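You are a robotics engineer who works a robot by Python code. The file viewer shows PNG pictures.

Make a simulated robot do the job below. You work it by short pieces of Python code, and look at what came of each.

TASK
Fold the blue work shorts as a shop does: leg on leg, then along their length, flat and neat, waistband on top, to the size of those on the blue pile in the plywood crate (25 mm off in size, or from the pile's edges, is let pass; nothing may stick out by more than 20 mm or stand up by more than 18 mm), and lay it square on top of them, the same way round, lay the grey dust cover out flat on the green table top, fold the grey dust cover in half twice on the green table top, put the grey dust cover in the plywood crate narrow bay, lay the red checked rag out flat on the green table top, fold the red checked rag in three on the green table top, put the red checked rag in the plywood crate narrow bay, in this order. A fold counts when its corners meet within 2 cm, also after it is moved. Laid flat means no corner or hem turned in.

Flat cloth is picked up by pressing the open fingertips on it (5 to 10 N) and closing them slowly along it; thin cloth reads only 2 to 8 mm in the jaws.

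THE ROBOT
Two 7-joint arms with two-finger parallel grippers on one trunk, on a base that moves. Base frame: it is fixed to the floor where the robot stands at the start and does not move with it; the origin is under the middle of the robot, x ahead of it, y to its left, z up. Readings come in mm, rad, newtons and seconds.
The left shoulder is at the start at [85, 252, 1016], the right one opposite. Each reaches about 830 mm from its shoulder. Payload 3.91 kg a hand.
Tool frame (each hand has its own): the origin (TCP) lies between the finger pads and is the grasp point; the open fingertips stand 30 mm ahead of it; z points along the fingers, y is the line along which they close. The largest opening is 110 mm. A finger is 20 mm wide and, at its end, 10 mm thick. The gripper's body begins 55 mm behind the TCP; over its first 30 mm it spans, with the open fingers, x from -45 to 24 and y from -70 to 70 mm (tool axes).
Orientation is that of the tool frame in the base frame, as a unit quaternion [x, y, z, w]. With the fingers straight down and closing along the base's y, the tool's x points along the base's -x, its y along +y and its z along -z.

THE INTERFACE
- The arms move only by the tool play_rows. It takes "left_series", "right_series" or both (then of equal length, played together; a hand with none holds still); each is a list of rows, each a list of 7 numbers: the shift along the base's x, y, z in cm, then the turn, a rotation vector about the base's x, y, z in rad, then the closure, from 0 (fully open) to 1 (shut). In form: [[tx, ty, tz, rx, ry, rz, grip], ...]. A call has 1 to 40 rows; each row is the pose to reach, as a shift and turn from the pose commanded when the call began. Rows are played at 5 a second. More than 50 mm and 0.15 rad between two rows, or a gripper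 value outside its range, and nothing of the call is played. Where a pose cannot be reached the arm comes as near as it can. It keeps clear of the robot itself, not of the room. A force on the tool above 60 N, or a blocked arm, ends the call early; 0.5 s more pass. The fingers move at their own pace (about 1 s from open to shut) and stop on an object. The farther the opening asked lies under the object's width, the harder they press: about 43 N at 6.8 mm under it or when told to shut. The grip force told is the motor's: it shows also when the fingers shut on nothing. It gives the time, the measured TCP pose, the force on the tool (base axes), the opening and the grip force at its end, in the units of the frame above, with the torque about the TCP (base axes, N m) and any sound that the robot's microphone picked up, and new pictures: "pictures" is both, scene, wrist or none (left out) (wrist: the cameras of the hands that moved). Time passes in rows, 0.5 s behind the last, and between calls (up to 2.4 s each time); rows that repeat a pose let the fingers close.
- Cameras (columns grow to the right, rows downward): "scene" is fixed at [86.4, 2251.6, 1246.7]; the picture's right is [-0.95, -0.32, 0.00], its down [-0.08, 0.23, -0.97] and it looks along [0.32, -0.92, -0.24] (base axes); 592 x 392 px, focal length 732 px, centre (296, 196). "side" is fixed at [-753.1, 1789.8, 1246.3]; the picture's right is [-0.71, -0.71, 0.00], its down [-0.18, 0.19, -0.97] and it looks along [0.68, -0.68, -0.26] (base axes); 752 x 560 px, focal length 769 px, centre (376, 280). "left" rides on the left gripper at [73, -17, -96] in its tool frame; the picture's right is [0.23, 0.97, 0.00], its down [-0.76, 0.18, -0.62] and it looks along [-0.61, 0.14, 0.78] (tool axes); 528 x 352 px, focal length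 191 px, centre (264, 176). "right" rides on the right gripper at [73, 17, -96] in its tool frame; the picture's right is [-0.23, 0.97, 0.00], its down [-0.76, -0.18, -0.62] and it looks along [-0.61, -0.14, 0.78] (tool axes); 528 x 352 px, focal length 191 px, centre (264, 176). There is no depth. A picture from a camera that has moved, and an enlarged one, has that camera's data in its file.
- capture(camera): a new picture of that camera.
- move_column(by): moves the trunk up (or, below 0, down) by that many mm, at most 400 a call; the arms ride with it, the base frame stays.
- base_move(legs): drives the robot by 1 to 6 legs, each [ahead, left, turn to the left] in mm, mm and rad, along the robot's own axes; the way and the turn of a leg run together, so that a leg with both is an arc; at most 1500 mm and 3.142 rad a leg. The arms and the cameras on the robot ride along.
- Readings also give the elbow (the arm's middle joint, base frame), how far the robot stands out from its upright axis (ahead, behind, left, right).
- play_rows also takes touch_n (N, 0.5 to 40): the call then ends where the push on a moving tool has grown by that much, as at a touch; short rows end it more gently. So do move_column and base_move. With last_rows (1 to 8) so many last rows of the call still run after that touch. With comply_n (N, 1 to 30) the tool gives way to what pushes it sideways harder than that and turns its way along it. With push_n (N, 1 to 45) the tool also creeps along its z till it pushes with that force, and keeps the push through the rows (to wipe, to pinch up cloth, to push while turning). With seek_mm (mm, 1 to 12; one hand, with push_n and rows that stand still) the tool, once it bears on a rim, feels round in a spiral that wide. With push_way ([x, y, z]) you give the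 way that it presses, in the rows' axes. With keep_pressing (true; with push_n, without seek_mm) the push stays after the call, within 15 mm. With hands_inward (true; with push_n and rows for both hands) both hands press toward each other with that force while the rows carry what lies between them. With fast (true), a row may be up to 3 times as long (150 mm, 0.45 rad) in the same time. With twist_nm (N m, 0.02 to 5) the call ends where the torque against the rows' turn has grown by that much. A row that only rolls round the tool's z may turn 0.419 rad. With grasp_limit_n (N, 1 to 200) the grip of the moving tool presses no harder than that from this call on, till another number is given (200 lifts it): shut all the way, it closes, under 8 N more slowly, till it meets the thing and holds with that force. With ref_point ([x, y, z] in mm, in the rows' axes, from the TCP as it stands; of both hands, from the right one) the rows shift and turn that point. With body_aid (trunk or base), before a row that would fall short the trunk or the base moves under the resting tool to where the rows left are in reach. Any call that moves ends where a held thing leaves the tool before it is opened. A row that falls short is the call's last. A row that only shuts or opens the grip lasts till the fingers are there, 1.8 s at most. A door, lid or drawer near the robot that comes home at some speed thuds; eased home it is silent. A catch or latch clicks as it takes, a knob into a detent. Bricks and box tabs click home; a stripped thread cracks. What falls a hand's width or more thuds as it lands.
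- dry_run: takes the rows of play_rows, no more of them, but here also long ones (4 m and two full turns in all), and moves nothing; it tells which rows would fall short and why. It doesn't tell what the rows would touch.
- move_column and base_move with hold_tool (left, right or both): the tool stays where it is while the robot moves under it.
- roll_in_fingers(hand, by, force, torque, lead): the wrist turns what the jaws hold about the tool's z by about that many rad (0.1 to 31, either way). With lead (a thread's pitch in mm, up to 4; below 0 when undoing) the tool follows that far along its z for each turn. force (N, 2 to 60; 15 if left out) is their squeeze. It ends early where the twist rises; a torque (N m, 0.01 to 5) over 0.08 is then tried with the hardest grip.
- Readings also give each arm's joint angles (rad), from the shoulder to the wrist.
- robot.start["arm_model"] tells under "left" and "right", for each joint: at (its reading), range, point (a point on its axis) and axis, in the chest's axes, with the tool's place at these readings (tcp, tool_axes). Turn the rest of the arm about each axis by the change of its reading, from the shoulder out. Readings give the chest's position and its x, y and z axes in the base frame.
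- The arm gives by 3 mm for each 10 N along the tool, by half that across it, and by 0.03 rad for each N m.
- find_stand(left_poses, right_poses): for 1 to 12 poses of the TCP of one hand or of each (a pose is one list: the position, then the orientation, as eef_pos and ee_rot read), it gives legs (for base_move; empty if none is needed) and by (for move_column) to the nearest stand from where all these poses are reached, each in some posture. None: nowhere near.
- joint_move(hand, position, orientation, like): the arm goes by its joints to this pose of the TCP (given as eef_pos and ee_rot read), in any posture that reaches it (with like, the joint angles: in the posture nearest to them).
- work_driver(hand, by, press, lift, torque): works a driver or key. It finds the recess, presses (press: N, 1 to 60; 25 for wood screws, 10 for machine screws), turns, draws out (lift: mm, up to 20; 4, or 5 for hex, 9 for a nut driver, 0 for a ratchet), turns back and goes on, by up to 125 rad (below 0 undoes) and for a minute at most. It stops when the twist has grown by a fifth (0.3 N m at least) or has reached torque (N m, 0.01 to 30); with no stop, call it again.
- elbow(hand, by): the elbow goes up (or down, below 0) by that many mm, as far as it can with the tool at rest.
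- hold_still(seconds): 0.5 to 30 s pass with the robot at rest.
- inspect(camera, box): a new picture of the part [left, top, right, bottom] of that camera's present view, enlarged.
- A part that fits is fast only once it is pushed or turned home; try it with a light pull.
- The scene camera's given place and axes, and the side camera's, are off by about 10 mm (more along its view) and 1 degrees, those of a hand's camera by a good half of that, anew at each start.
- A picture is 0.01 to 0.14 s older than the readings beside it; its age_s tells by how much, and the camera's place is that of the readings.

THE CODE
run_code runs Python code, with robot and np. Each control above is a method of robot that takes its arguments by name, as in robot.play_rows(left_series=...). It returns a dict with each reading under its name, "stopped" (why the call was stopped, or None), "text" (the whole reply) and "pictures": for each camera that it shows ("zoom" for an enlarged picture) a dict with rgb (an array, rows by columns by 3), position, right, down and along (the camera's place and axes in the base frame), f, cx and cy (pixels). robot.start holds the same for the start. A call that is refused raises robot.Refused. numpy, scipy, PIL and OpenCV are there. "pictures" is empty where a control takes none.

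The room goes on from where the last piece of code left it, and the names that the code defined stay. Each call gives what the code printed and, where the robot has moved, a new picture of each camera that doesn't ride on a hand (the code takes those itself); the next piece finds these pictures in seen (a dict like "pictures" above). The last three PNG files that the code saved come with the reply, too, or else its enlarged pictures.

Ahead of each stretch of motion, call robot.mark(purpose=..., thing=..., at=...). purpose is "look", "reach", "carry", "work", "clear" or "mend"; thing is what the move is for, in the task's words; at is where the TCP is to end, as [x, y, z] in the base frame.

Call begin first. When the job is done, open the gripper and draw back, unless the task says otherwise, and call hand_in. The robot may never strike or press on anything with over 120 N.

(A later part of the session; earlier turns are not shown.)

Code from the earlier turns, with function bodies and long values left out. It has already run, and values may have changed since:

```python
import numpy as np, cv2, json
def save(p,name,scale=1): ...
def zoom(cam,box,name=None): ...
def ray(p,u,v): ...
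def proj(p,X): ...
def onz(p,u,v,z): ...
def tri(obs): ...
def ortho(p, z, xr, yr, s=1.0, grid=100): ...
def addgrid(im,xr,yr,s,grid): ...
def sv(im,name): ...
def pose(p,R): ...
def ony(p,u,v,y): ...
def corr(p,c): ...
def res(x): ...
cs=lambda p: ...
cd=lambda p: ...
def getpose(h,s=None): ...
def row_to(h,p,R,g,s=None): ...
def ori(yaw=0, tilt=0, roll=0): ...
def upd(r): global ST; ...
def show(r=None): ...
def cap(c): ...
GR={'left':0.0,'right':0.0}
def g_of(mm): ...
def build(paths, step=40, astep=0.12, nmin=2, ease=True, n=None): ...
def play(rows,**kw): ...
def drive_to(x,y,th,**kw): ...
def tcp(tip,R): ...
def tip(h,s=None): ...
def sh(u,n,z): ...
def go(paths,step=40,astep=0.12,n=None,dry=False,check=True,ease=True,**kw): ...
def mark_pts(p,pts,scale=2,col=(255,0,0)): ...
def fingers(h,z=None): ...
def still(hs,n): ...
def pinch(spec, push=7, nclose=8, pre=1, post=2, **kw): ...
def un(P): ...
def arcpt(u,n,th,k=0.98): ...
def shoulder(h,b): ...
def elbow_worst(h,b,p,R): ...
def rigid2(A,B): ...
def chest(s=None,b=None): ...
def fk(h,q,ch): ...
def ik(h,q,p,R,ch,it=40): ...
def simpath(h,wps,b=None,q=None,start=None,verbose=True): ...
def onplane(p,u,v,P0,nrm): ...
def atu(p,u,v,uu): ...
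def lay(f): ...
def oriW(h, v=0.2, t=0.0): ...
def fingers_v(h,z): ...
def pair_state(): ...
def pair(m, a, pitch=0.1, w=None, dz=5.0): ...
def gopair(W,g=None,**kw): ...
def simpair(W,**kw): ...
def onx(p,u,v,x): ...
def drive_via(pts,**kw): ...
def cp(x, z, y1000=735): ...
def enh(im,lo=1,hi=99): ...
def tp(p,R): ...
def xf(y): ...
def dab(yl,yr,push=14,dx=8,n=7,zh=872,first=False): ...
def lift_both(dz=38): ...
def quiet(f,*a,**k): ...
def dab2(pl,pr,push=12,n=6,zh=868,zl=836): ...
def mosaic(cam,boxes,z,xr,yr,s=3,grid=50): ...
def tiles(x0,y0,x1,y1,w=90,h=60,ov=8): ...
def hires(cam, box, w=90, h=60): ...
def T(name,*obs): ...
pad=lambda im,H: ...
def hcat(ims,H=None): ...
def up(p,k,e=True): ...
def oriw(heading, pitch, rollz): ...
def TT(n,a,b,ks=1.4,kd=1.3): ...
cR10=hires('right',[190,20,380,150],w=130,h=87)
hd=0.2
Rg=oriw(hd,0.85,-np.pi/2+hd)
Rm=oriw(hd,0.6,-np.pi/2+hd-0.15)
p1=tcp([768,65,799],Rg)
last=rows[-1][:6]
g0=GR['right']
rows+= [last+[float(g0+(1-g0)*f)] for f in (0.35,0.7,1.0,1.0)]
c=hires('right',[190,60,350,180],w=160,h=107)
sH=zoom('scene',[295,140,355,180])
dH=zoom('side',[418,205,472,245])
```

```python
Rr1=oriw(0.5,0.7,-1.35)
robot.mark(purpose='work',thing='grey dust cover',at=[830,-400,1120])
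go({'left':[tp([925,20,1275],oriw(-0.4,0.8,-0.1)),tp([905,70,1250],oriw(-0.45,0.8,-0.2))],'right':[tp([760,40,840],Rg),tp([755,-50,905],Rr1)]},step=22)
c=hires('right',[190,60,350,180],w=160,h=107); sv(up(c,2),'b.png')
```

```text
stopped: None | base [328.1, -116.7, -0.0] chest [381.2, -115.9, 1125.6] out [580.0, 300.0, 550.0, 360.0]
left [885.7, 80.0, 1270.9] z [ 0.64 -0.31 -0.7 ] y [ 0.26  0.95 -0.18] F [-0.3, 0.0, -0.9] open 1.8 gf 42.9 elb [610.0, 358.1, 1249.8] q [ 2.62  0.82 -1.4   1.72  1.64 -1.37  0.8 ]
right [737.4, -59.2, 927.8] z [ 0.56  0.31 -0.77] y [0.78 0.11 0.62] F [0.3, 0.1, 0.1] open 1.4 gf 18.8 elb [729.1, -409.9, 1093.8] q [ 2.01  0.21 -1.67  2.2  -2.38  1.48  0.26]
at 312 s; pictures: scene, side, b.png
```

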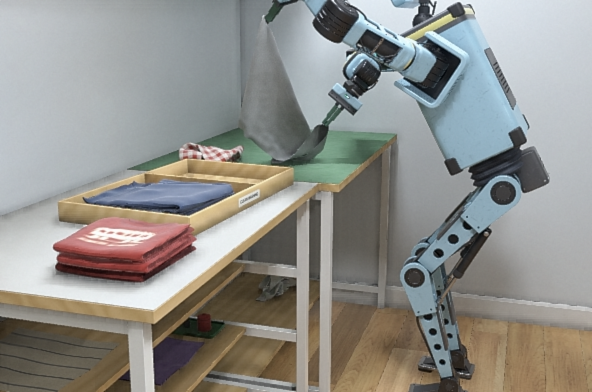

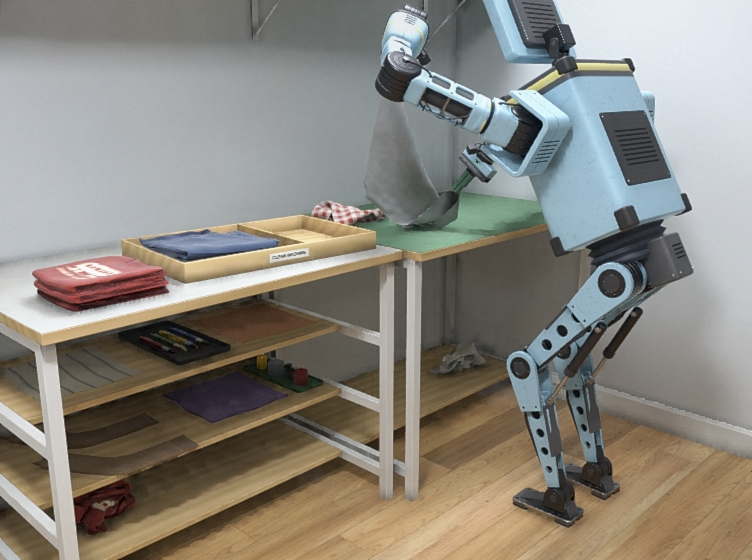

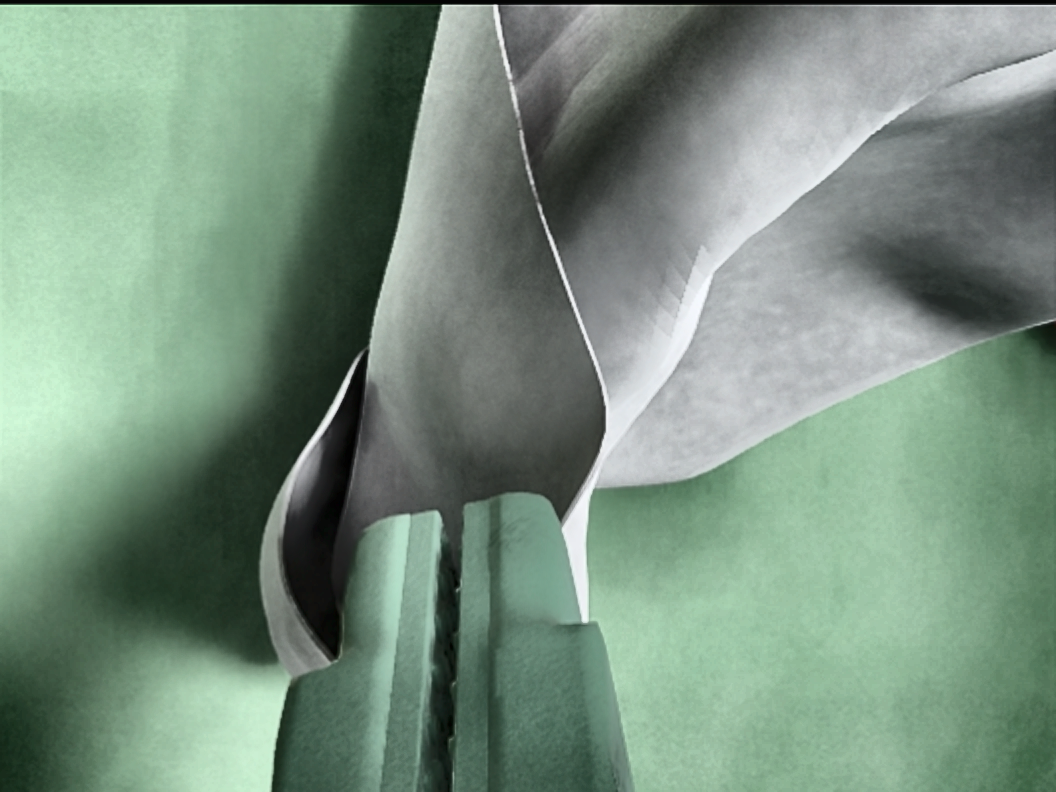

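```python
wl=[tp([850,150,1195],oriw(-0.7,0.7,-0.3)),tp([800,215,1135],oriw(-1.0,0.6,-0.4))]
wr=[tp([775,-230,1020],oriw(0.9,0.55,-1.45)),tp([800,-375,1125],oriw(1.1,0.5,-1.5))]
simpath('left',[(p,R) for p,R,g in wl]); simpath('right',[(p,R) for p,R,g in wr])
print([np.linalg.norm(a[0]+30*a[1].apply([0,0,1])-b[0]-30*b[1].apply([0,0,1])).round() for a,b in zip(wl,wr)])
go({'left':wl,'right':wr},step=28,dry=True)
```

```text
left q [ 2.43  1.32 -1.36  1.86  2.05 -1.51  0.27] min margin 0.38 j1 err 0 elbow [ 501.  451. 1161.] min y 382 z 1161
right q [ 2.3   1.12 -1.21  1.91 -1.16  1.57 -0.74] min margin 0.18 j4 err 0 elbow [ 560. -656. 1165.] min y -656 z 1105
[np.float64(425.0), np.float64(590.0)]
DRY 17 every row is in reach
at 314 s; pictures: scene, side
```

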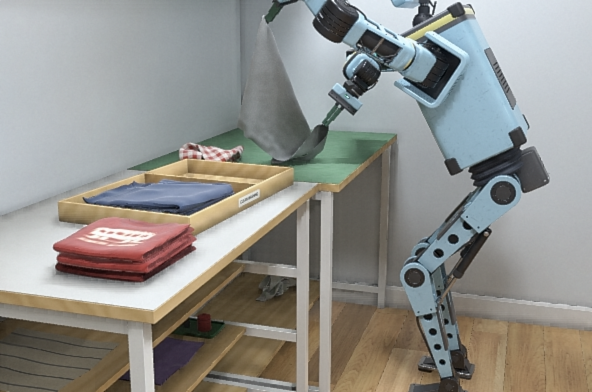

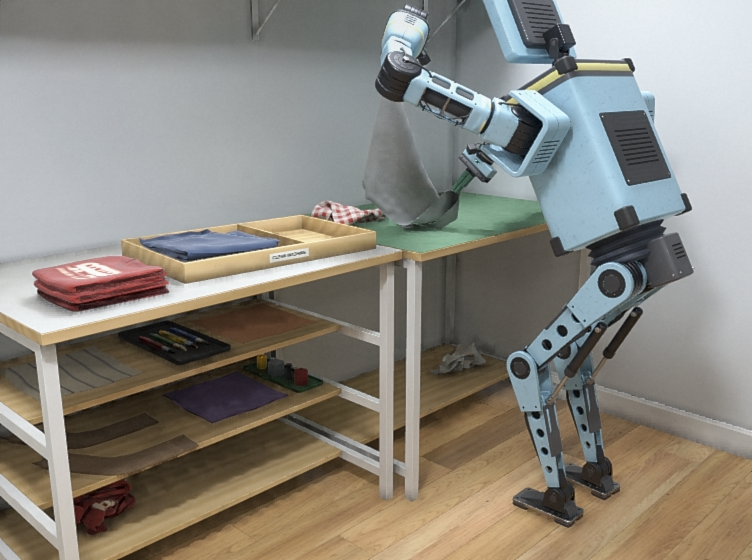

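```python
robot.mark(purpose='work',thing='grey dust cover',at=[float(v) for v in wr[-1][0]])
go({'left':wl,'right':wr},step=28)
```

```text
stopped: None | base [328.1, -116.7, -0.0] chest [380.9, -115.7, 1126.3] out [510.0, 300.0, 640.0, 610.0]
left [790.6, 228.9, 1160.2] z [ 0.31 -0.47 -0.83] y [ 0.45  0.84 -0.31] F [0.1, -0.3, -1.0] open 1.8 gf 43.2 elb [500.8, 450.9, 1160.8] q [ 2.43  1.32 -1.36  1.87  2.05 -1.51  0.27]
right [793.5, -387.6, 1151.6] z [ 0.22  0.42 -0.88] y [0.97 0.02 0.25] F [0.1, 0.6, -0.2] open 1.4 gf 18.7 elb [562.0, -655.0, 1163.0] q [ 2.27  1.12 -1.18  1.91 -1.17  1.58 -0.74]
at 319 s; pictures: scene, side
```

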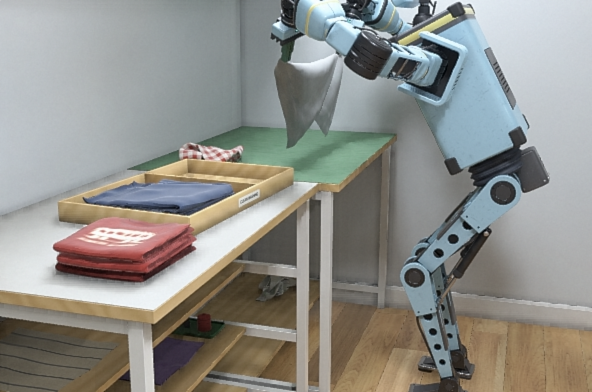

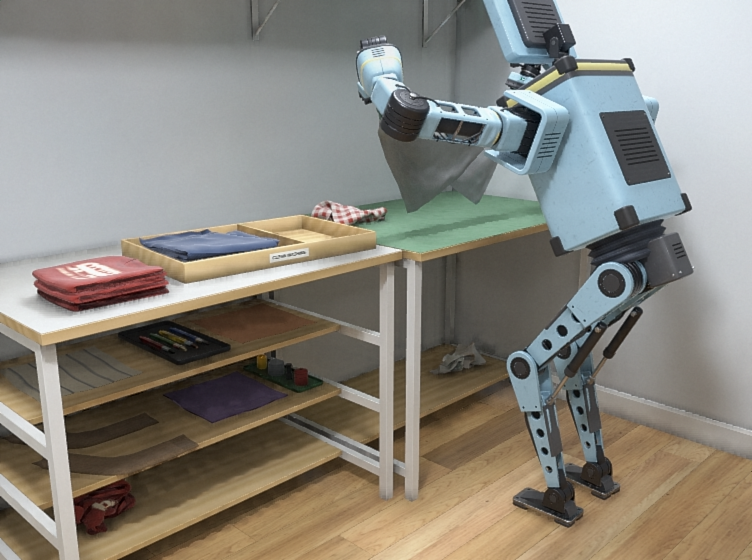

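```python
sH=zoom('scene',[215,35,425,175]); dH=zoom('side',[350,90,560,245])
sv(hcat([up(sH,1.3),up(dH,1.0)]),'a.png')
pr=cap('right'); pl=cap('left'); sv(hcat([up(pl,1.5),up(pr,1.5)]),'h.png')
```

```text
at 320 s; pictures: a.png, h.png
```

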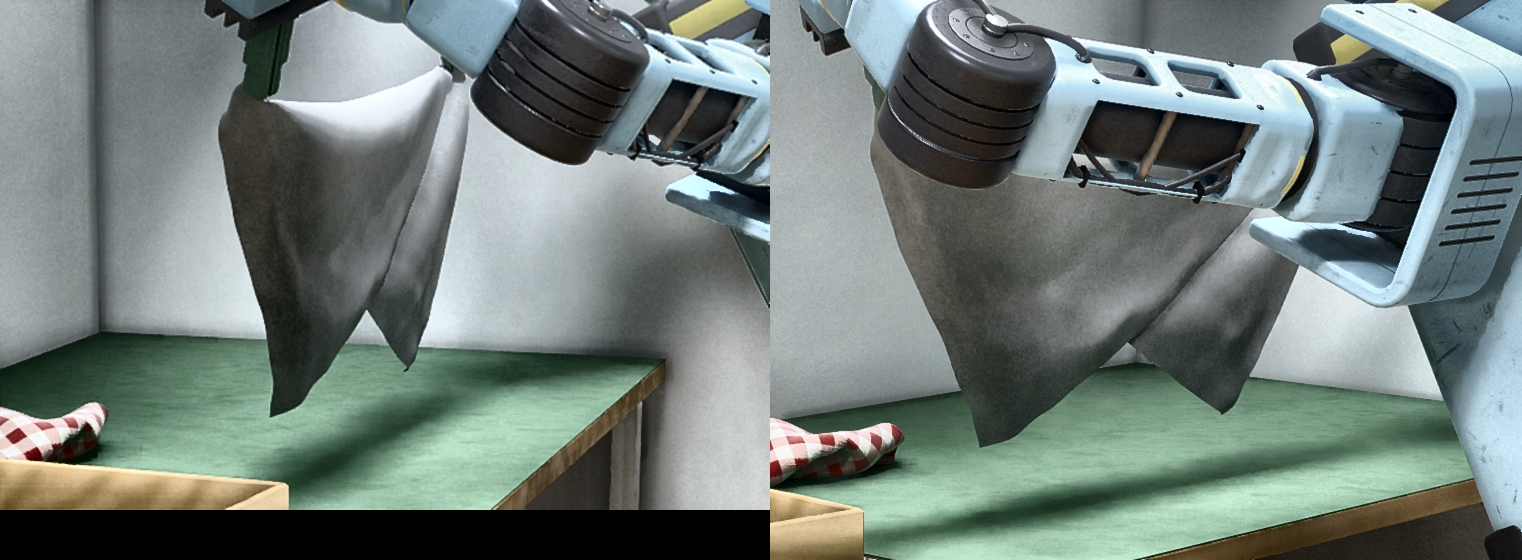

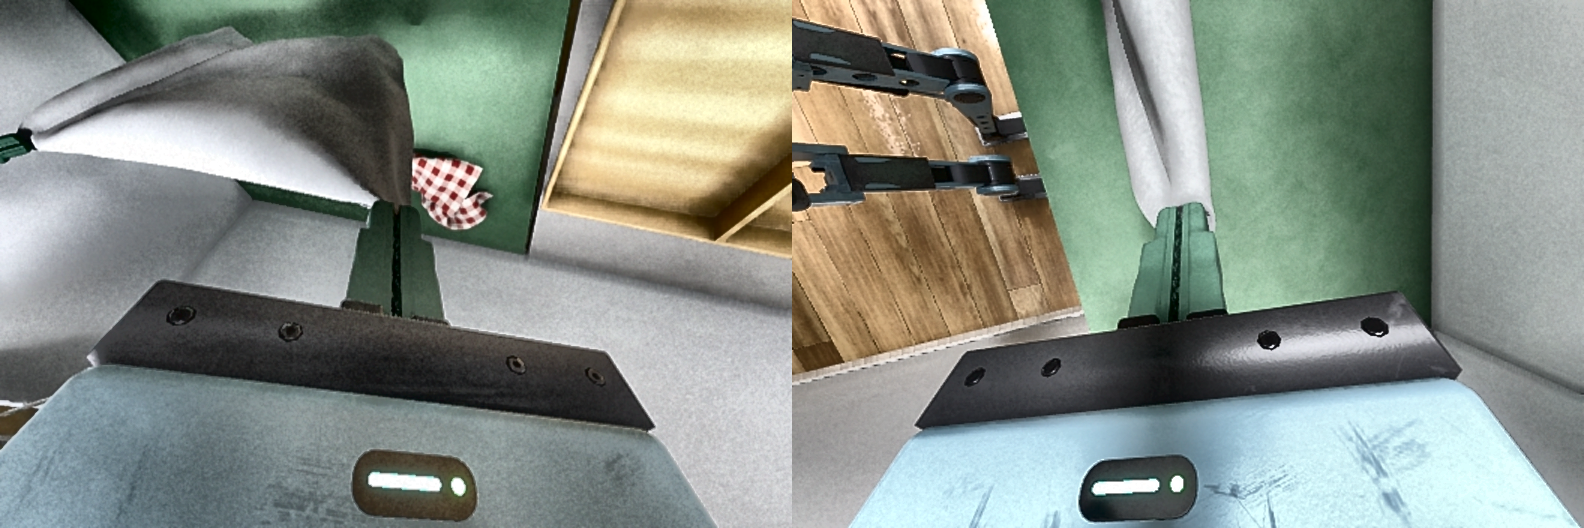

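```python
RLh=oriw(-1.0,0.6,-0.4); RRh=oriw(1.1,0.5,-1.5)
XZ=[(700,1112),(690,1078),(745,1030),(825,972),(905,885),(965,803)]
wl=[tp([x,210,z+4],RLh) for x,z in XZ]; wr=[tp([x+(8 if i>1 else 0),-378,z+(12 if i==5 else 0)],RRh) for i,(x,z) in enumerate(XZ)]
simpath('left',[(p,R) for p,R,g in wl]); simpath('right',[(p,R) for p,R,g in wr])
go({'left':wl,'right':wr},step=24,dry=True)
```

```text
left q [ 1.88  0.96 -1.67  1.31  1.99 -0.85 -0.27] min margin 0.23 j4 err 0 elbow [ 611.  391. 1073.] min y 391 z 1073
right q [ 1.78  0.8  -1.43  1.29 -1.42  1.06 -1.27] min margin 0.18 j4 err 0 elbow [ 641. -586. 1049.] min y -693 z 1049
DRY 26 every row is in reach
at 320 s; pictures: scene, side
```

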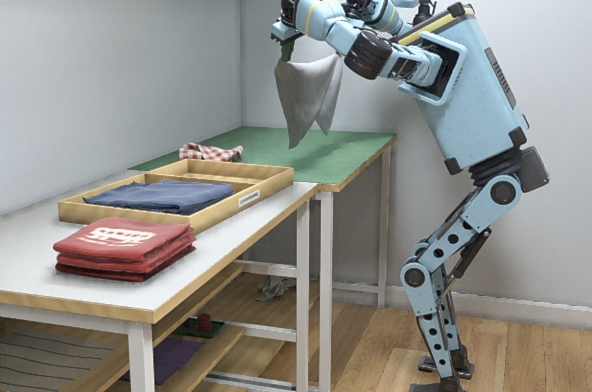

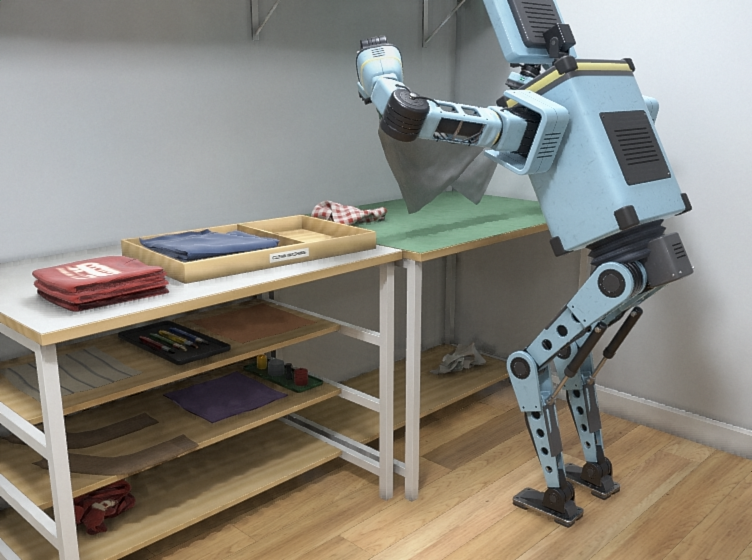

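```python
RRh=oriw(0.7,0.3,-1.5)
wl=[tp([x,228,z+4],RLh) for x,z in XZ]; wr=[tp([x+(8 if i>1 else 0),-360,z+(12 if i==5 else 0)],RRh) for i,(x,z) in enumerate(XZ)]
simpath('left',[(p,R) for p,R,g in wl]); simpath('right',[(p,R) for p,R,g in wr])
robot.mark(purpose='work',thing='grey dust cover',at=[float(v) for v in wl[-1][0]])
go({'left':wl,'right':wr},step=24)
sH=zoom('scene',[190,100,390,200]); dH=zoom('side',[320,160,520,270])
sv(hcat([up(sH,1.3),up(dH,1.0)]),'a.png')
pr=cap('right'); pl=cap('left'); sv(hcat([up(pl,1.5),up(pr,1.5)]),'h.png')
```

```text
left q [ 1.88  0.97 -1.68  1.27  2.04 -0.87 -0.33] min margin 0.27 j4 err 0 elbow [ 608.  394. 1074.] min y 394 z 1074
right q [ 1.85  0.71 -1.5   1.37 -1.7   1.17 -0.99] min margin 0.15 j4 err 0 elbow [ 663. -564. 1061.] min y -667 z 1061
stopped: None | base [328.0, -116.7, -0.0] chest [380.9, -115.8, 1125.8] out [680.0, 300.0, 580.0, 520.0]
left [955.3, 242.3, 831.0] z [ 0.31 -0.48 -0.82] y [ 0.44  0.84 -0.32] F [0.1, -0.2, -1.1] open 1.8 gf 42.8 elb [606.9, 394.1, 1071.9] q [ 1.87  0.98 -1.67  1.27  2.04 -0.87 -0.33]
right [966.3, -366.0, 843.7] z [ 0.23  0.19 -0.96] y [0.97 0.05 0.24] F [-0.2, 0.4, -0.2] open 1.4 gf 19.1 elb [663.0, -564.0, 1061.0] q [ 1.86  0.71 -1.51  1.37 -1.7   1.17 -0.99]
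at 326 s; pictures: scene, side, a.png, h.png
```

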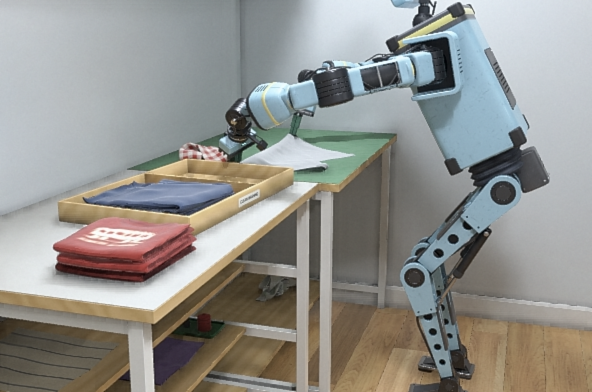

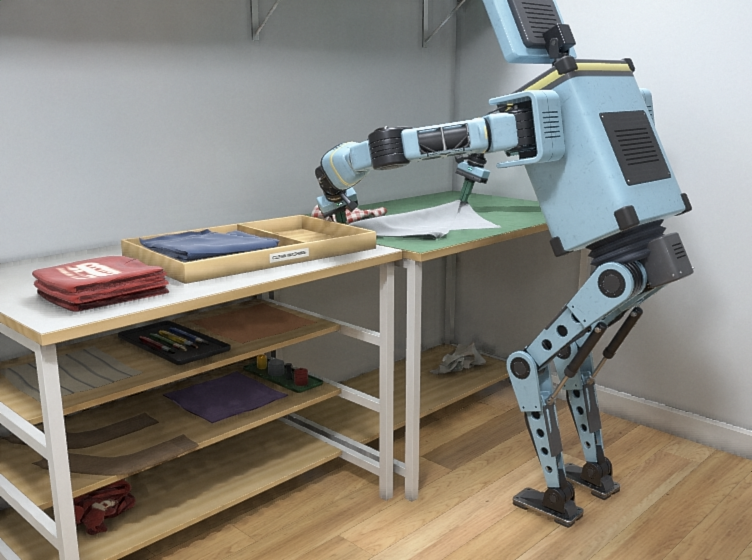

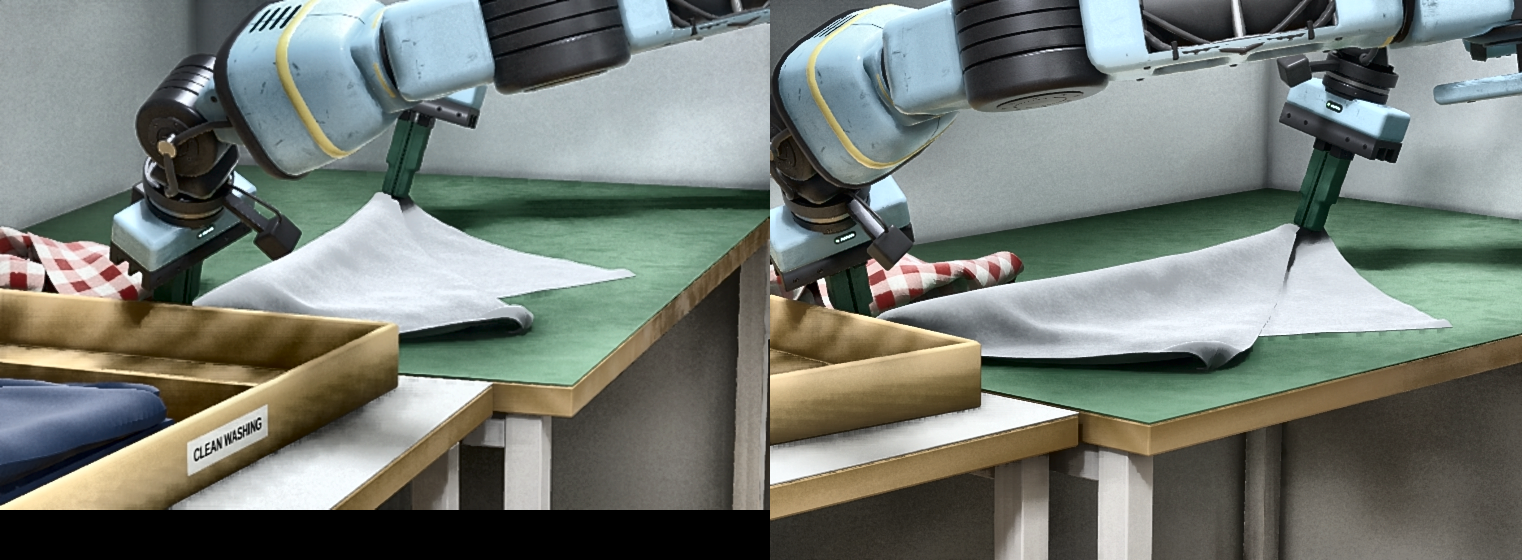

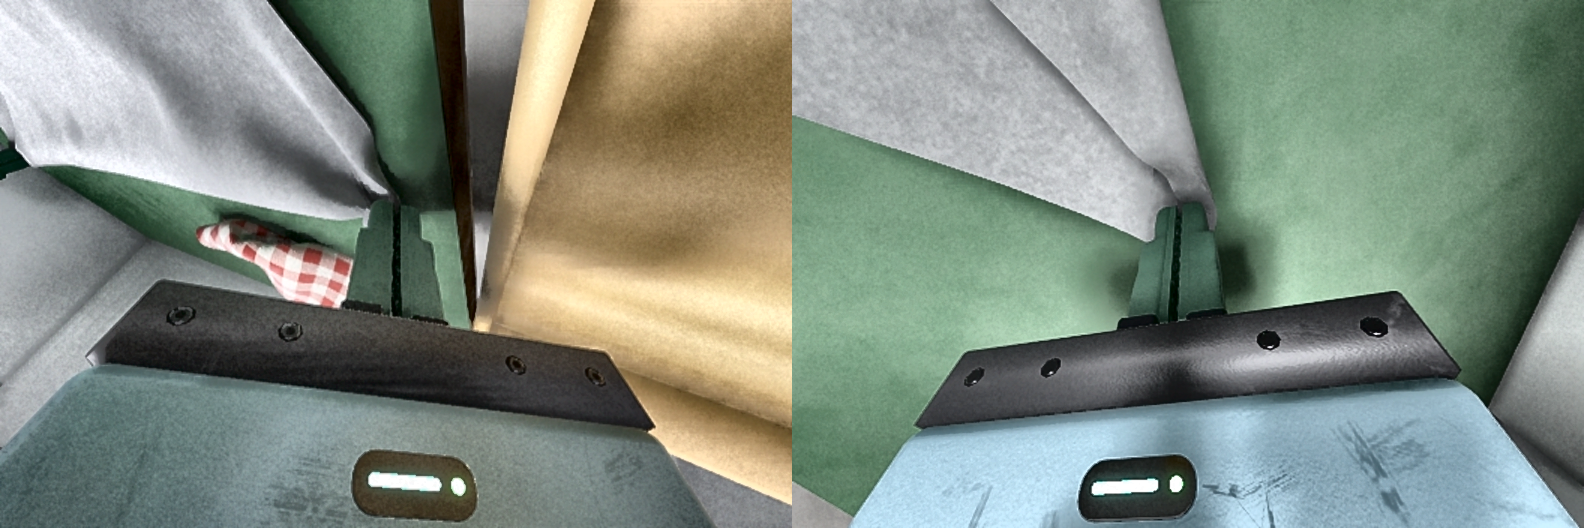

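```python
S=cs(sH); D=cd(dH); T('C1',(S,1.3,634,275),(D,1.0,1452-770,326))
RC=ori(-0.58,0,0)
robot.mark(purpose='reach',thing='grey dust cover',at=[705,-185,812])
t=tip('left')
r=play({'left_series':[[0,0,0,0,0,0,0.88],[0,0,0.2,0,0,0,g_of(26)]]})
go({'left':[(tcp(t+[0,8,45],RLh),RLh,g_of(28)),(tcp([880,110,930],oriw(-1.0,0.4,-0.45)),oriw(-1.0,0.4,-0.45),g_of(30)),(tcp([700,-180,890],RC),RC,g_of(30))]},step=38)
cL=hires('left',[150,10,390,170],w=160,h=107); sv(up(cL,1.4,False),'a.png')
sv(ortho(cL,780,(640,800),(-280,-120),5,10),'o.png')
```

```text
C1 (array([ 683.1, -213.2,  779.8]), [0.0, 0.0])
stopped: None | base [328.1, -116.7, -0.0] chest [381.2, -115.9, 1125.4] out [680.0, 300.0, 310.0, 520.0]
left [700.5, -180.5, 919.4] z [ 0.  0. -1.] y [0.55 0.83 0.  ] F [0.3, -0.6, 0.3] open 28.8 gf 0.1 elb [727.0, 118.0, 1181.1] q [ 2.28  0.04 -1.78  1.84  1.73 -1.32  1.18]
right [966.3, -366.1, 843.7] z [ 0.23  0.19 -0.96] y [0.97 0.05 0.24] F [0.1, 0.2, -0.1] open 1.4 gf 19.0 elb [663.1, -564.0, 1063.0] q [ 1.87  0.72 -1.52  1.37 -1.69  1.16 -0.99]
at 331 s; pictures: scene, side, a.png, o.png
```

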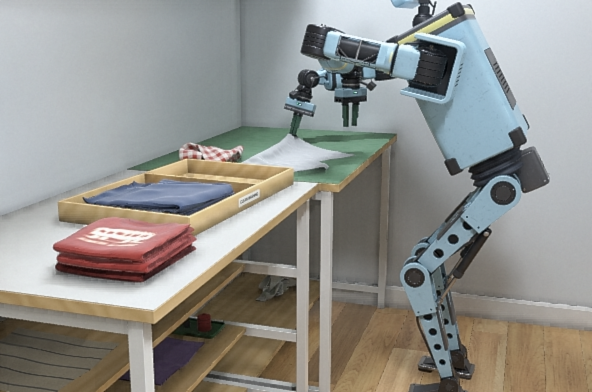

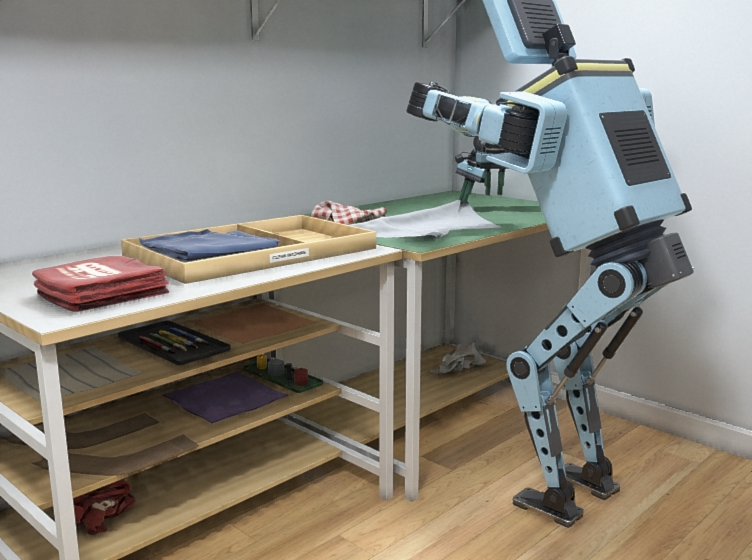

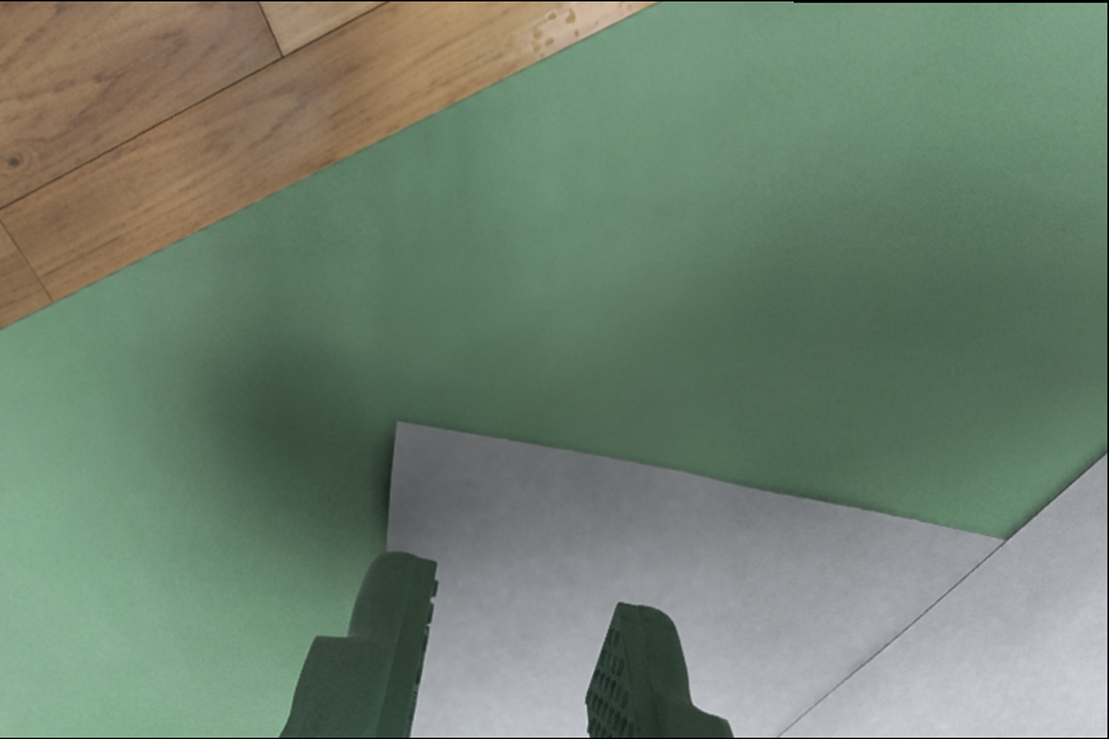

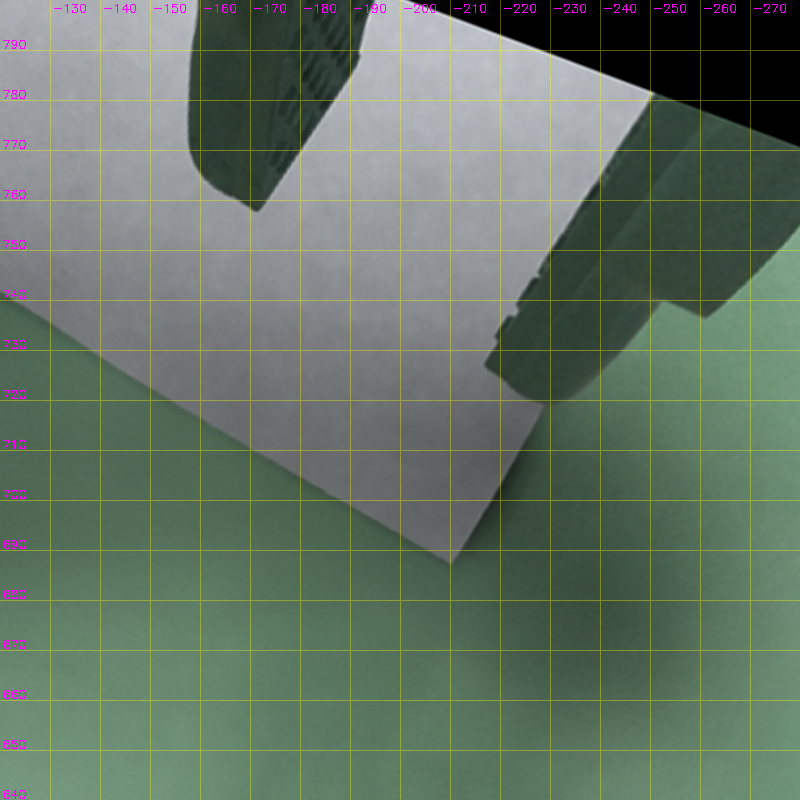

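```python
u=np.array([0.51,0.86]); v=np.array([0.86,-0.51]); c=np.array([687,-210])+26*u+13*v
RC=ori(-0.535,0,0)
robot.mark(purpose='reach',thing='grey dust cover',at=[float(c[0]),float(c[1]),812])
go({'left':[(tcp([*c,825],RC),RC,g_of(32)),(tcp([*c,788],RC),RC,None)]},step=28)
r=pinch({'left':[0,0,0]},push=7,nclose=7,pre=3,post=2,push_way=[0,0,-1])
print(tip('left'))
cL4=hires('left',[170,60,350,200],w=180,h=120); save(cL4,'a.png',2)
```

```text
stopped: None | base [328.1, -116.7, -0.0] chest [380.9, -115.7, 1126.4] out [680.0, 300.0, 310.0, 520.0]
left [711.1, -194.2, 818.0] z [-0.01 -0.   -1.  ] y [ 0.51  0.86 -0.  ] F [-0.1, -0.6, 0.3] open 31.7 gf 0.0 elb [731.2, 93.9, 1118.0] q [ 2.1  -0.04 -1.93  1.7   1.57 -1.2   1.2 ]
right [966.2, -366.0, 843.7] z [ 0.23  0.19 -0.96] y [0.97 0.05 0.24] F [0.0, 0.2, 0.0] open 1.4 gf 19.3 elb [663.1, -564.0, 1063.0] q [ 1.86  0.71 -1.52  1.37 -1.69  1.16 -0.99]
stopped: None | base [328.1, -116.7, -0.0] chest [380.6, -115.5, 1126.4] out [680.0, 300.0, 310.0, 520.0]
left [711.3, -194.1, 814.2] z [ 0. -0. -1.] y [ 0.51  0.86 -0.  ] F [-0.9, 0.4, 7.4] open 1.8 gf 1.3 elb [731.1, 93.8, 1115.1] q [ 2.1  -0.04 -1.94  1.7   1.55 -1.2   1.21]
right [966.0, -366.0, 843.9] z [ 0.23  0.19 -0.96] y [0.97 0.05 0.24] F [0.0, 0.3, 0.0] open 1.4 gf 19.3 elb [663.1, -564.0, 1063.0] q [ 1.86  0.71 -1.52  1.37 -1.69  1.16 -0.99]
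[ 711.384 -194.248  784.2  ]
at 340 s; pictures: scene, side, a.png
```

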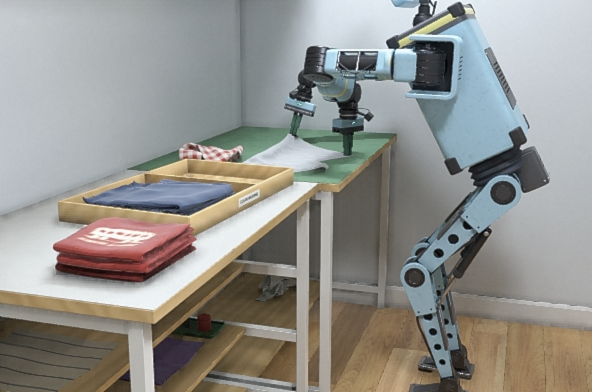

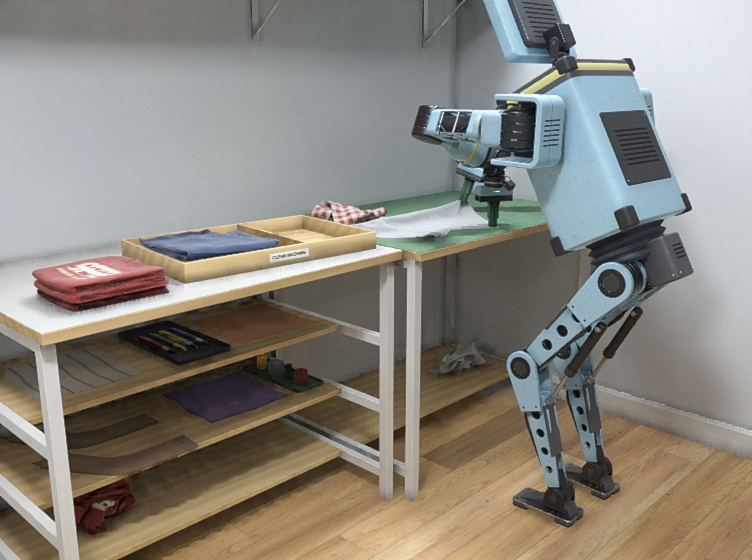

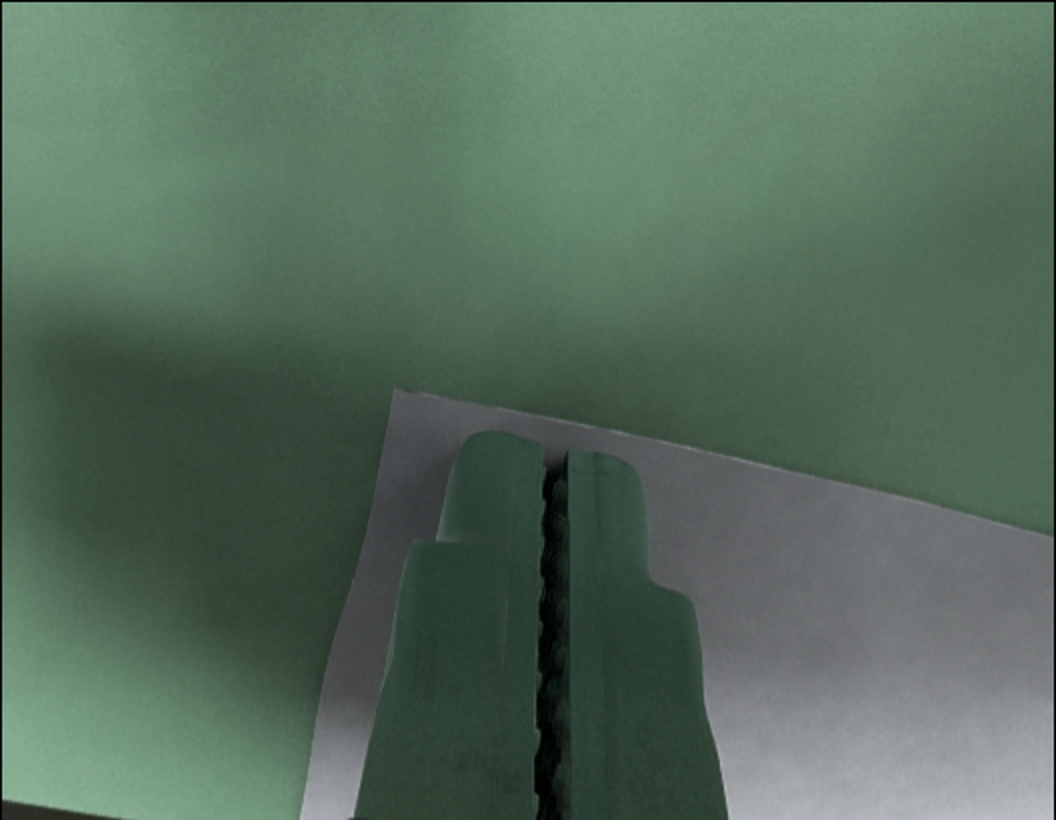

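```python
tl,tr=tip('left'),tip('right')
robot.mark(purpose='work',thing='grey dust cover',at=[720,-100,1370])
go({'left':[tp(tl+[5,3,18],RC),tp(tl+[15,12,60],RC)],'right':[tp(tr+[-2,0,12],RRh),tp(tr+[-10,-3,45],oriw(0.7,0.25,-1.75))]},step=18)
cL4=hires('left',[170,60,350,200],w=180,h=120); save(cL4,'a.png',2)
```

```text
stopped: stopped in row 3 (left hand): the held thing left the tool; the commanded pose is now the measured one | base [328.1, -116.7, -0.0] chest [381.0, -115.6, 1126.4] out [680.0, 300.0, 310.0, 520.0]
left [719.3, -188.4, 841.8] z [-0.01 -0.   -1.  ] y [ 0.51  0.86 -0.01] F [0.0, -0.5, 0.1] open 0.0 gf 33.4 elb [732.1, 105.0, 1130.0] q [ 2.13 -0.01 -1.89  1.72  1.6  -1.24  1.18]
right [962.5, -366.0, 864.8] z [ 0.22  0.18 -0.96] y [ 0.98 -0.02  0.22] F [-0.1, 0.0, -0.2] open 1.4 gf 19.2 elb [662.8, -565.8, 1072.9] q [ 1.9   0.72 -1.51  1.4  -1.68  1.22 -0.9 ]
at 341 s; pictures: scene, side, a.png
```

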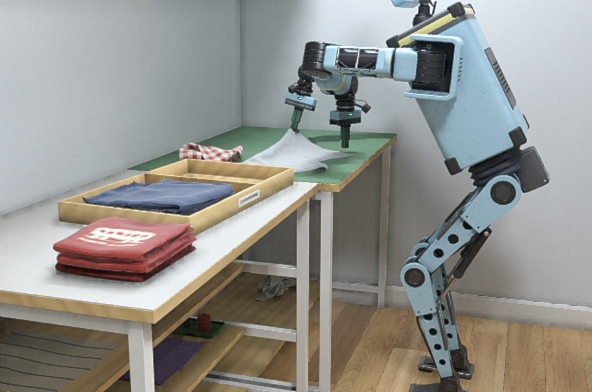

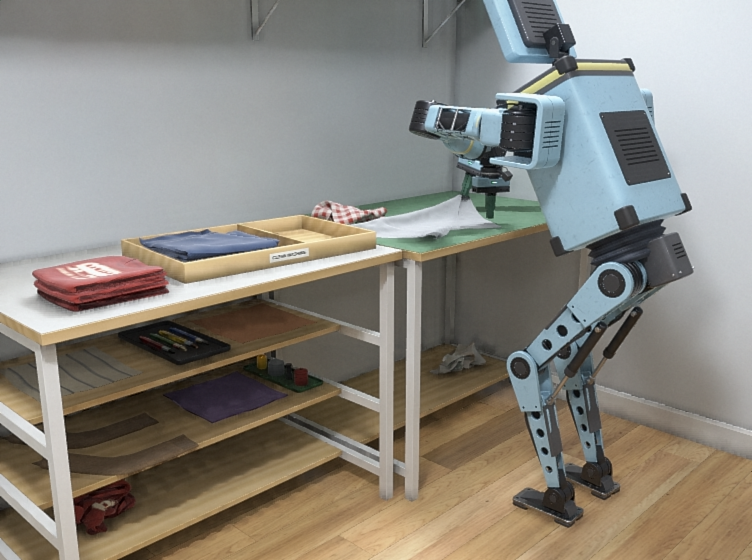

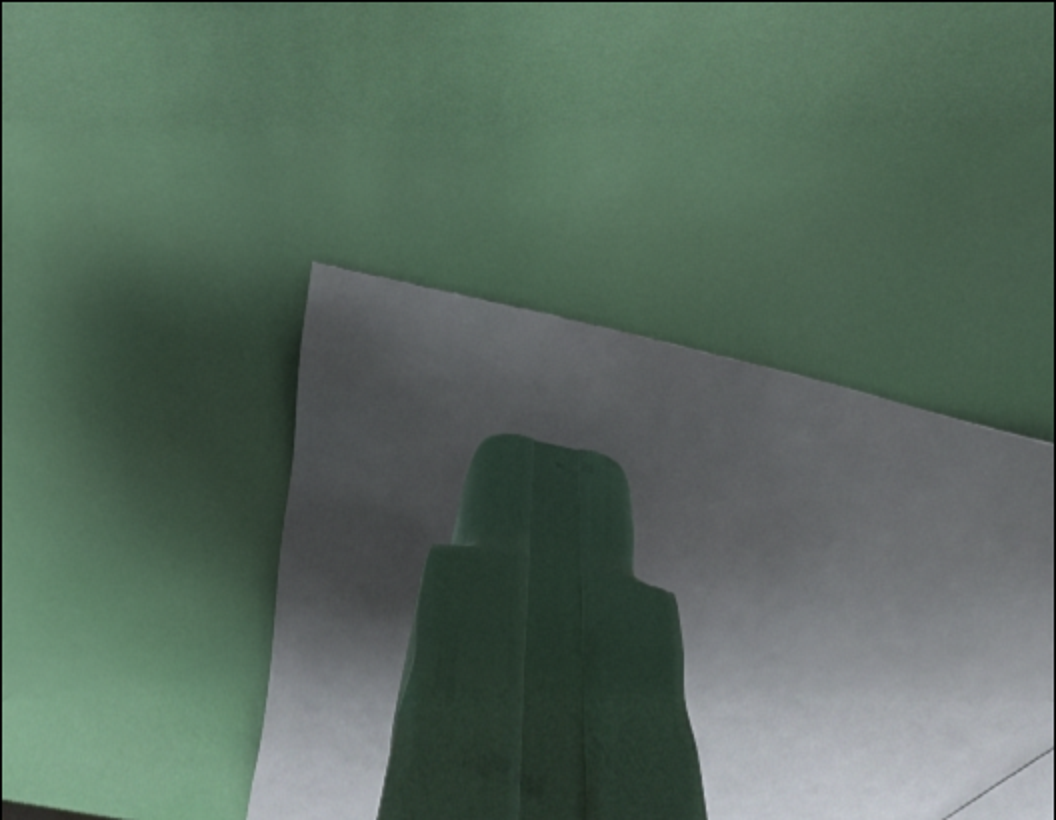

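```python
P=onz(cL4,313/2,262/2,781); P2=onz(cL4,1050/2,442/2,781); print(P,P2)
u=(P2-P)[:2]/np.linalg.norm((P2-P)[:2]); v=np.array([u[1],-u[0]])
c=P[:2]+(11+33)*u+15*v
robot.mark(purpose='mend',thing='grey dust cover',at=[float(c[0]),float(c[1]),812])
go({'left':[(tcp([*c,808],RC),RC,g_of(66)),(tcp([*c,788],RC),RC,None)]},n=6)
r=pinch({'left':[0,0,0]},push=6,nclose=16,pre=3,post=2,push_way=[0,0,-1])
print(tip('left'))
cL4=hires('left',[170,60,350,200],w=180,h=120); save(cL4,'a.png',2)
```

```text
[ 686.828 -212.624  781.   ] [ 745.08  -116.568  781.   ]
stopped: None | base [328.1, -116.7, -0.0] chest [381.0, -115.7, 1126.4] out [680.0, 300.0, 320.0, 520.0]
left [722.6, -182.1, 818.1] z [ 0.  0. -1.] y [0.51 0.86 0.  ] F [-0.2, -0.5, 0.6] open 65.5 gf 0.2 elb [731.9, 106.8, 1116.0] q [ 2.1  -0.   -1.92  1.71  1.55 -1.22  1.18]
right [962.5, -366.1, 864.8] z [ 0.22  0.18 -0.96] y [ 0.98 -0.02  0.22] F [-0.1, 0.3, -0.3] open 1.4 gf 18.6 elb [662.8, -565.8, 1072.9] q [ 1.9   0.72 -1.51  1.4  -1.68  1.22 -0.9 ]
stopped: None | base [328.1, -116.7, -0.0] chest [380.7, -115.8, 1126.4] out [680.0, 300.0, 320.0, 520.0]
left [722.1, -183.4, 814.2] z [-0. -0. -1.] y [ 0.51  0.86 -0.  ] F [-1.1, -2.5, 4.7] open 1.8 gf 42.8 elb [731.8, 107.0, 1111.0] q [ 2.08 -0.   -1.92  1.7   1.54 -1.22  1.17]
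right [962.2, -366.2, 864.9] z [ 0.22  0.18 -0.96] y [ 0.98 -0.02  0.22] F [0.0, 0.4, -0.1] open 1.4 gf 19.2 elb [662.8, -565.8, 1072.9] q [ 1.9   0.72 -1.51  1.4  -1.68  1.22 -0.9 ]
[ 722.084 -183.458  784.2  ]
at 350 s; pictures: scene, side, a.png
```

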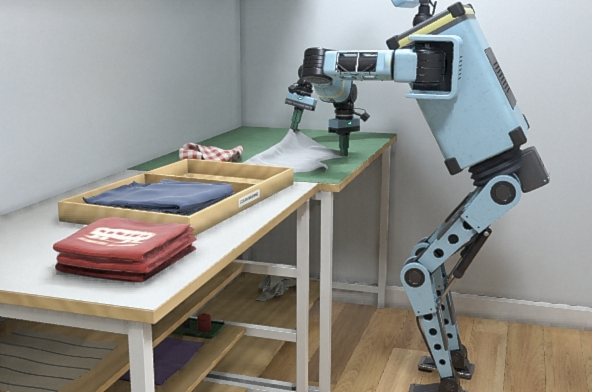

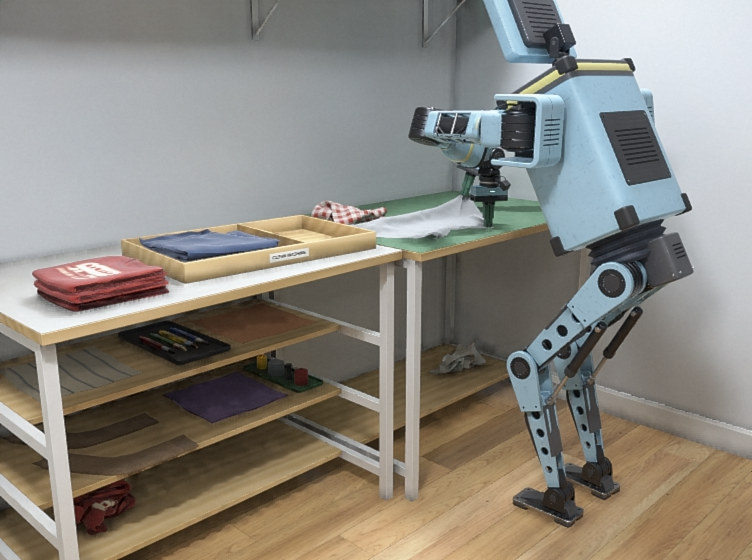

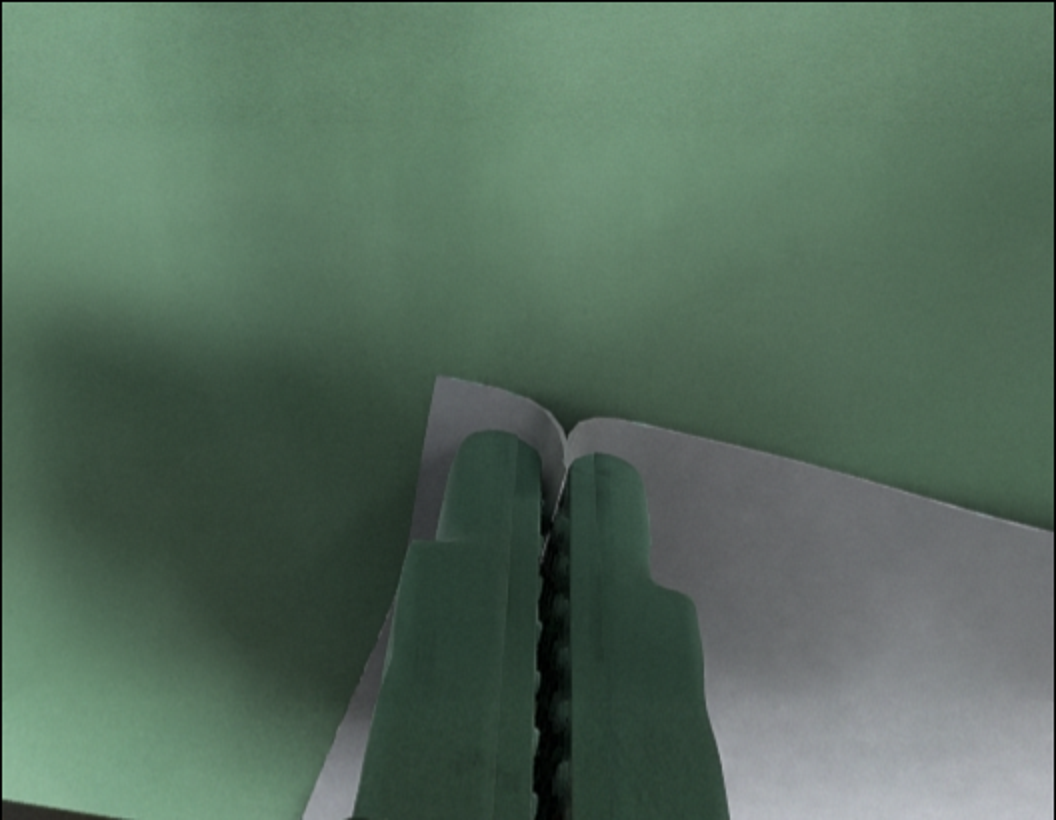

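```python
tl,tr=tip('left'),tip('right'); print(tl,tr,np.linalg.norm(tl-tr))
WL=[([735,-170,880],oriw(-0.5,0.05,-0.7)),([765,-135,1080],oriw(-0.5,0.45,-1.15)),([790,-110,1310],oriw(-0.5,0.95,-1.6))]
WR=[([935,-385,915],oriw(0.6,0.2,-2.3)),([860,-415,1115],oriw(0.3,0.5,-3.3)),([790,-410,1355],oriw(0.1,1.0,-4.4))]
wl=[tp(p,R) for p,R in WL]; wr=[tp(p,R) for p,R in WR]
print([np.linalg.norm(np.array(a[0])-b[0]).round() for a,b in zip(WL,WR)])
simpath('left',[(p,R) for p,R,g in wl]); simpath('right',[(p,R) for p,R,g in wr])
go({'left':wl,'right':wr},step=28,astep=0.13,dry=True)
```

```text
[ 722.084 -183.458  784.2  ] [ 968.677 -360.916  836.088] 308.20740657729016
[np.float64(296.0), np.float64(298.0), np.float64(303.0)]
left q [ 2.8   0.48 -1.32  1.87  1.57 -1.39 -0.04] min margin 0.16 j1 err 0 elbow [ 623.  264. 1329.] min y 116 z 1131
right q [ 2.72  1.   -1.07  1.92 -1.62  1.76  2.17] min margin 0.25 j1 err 0 elbow [ 549. -634. 1251.] min y -655 z 1081
DRY 26 left hand would fall short: row 25, 26 (row 25: the arm would meet the robot's body; short by 7.0 mm and 0.017 rad; the last pose is in reach with the trunk moved by 50.0 mm; with body_aid the robot looks for a place from which the rows are in reach)
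at 350 s; pictures: scene, side
```

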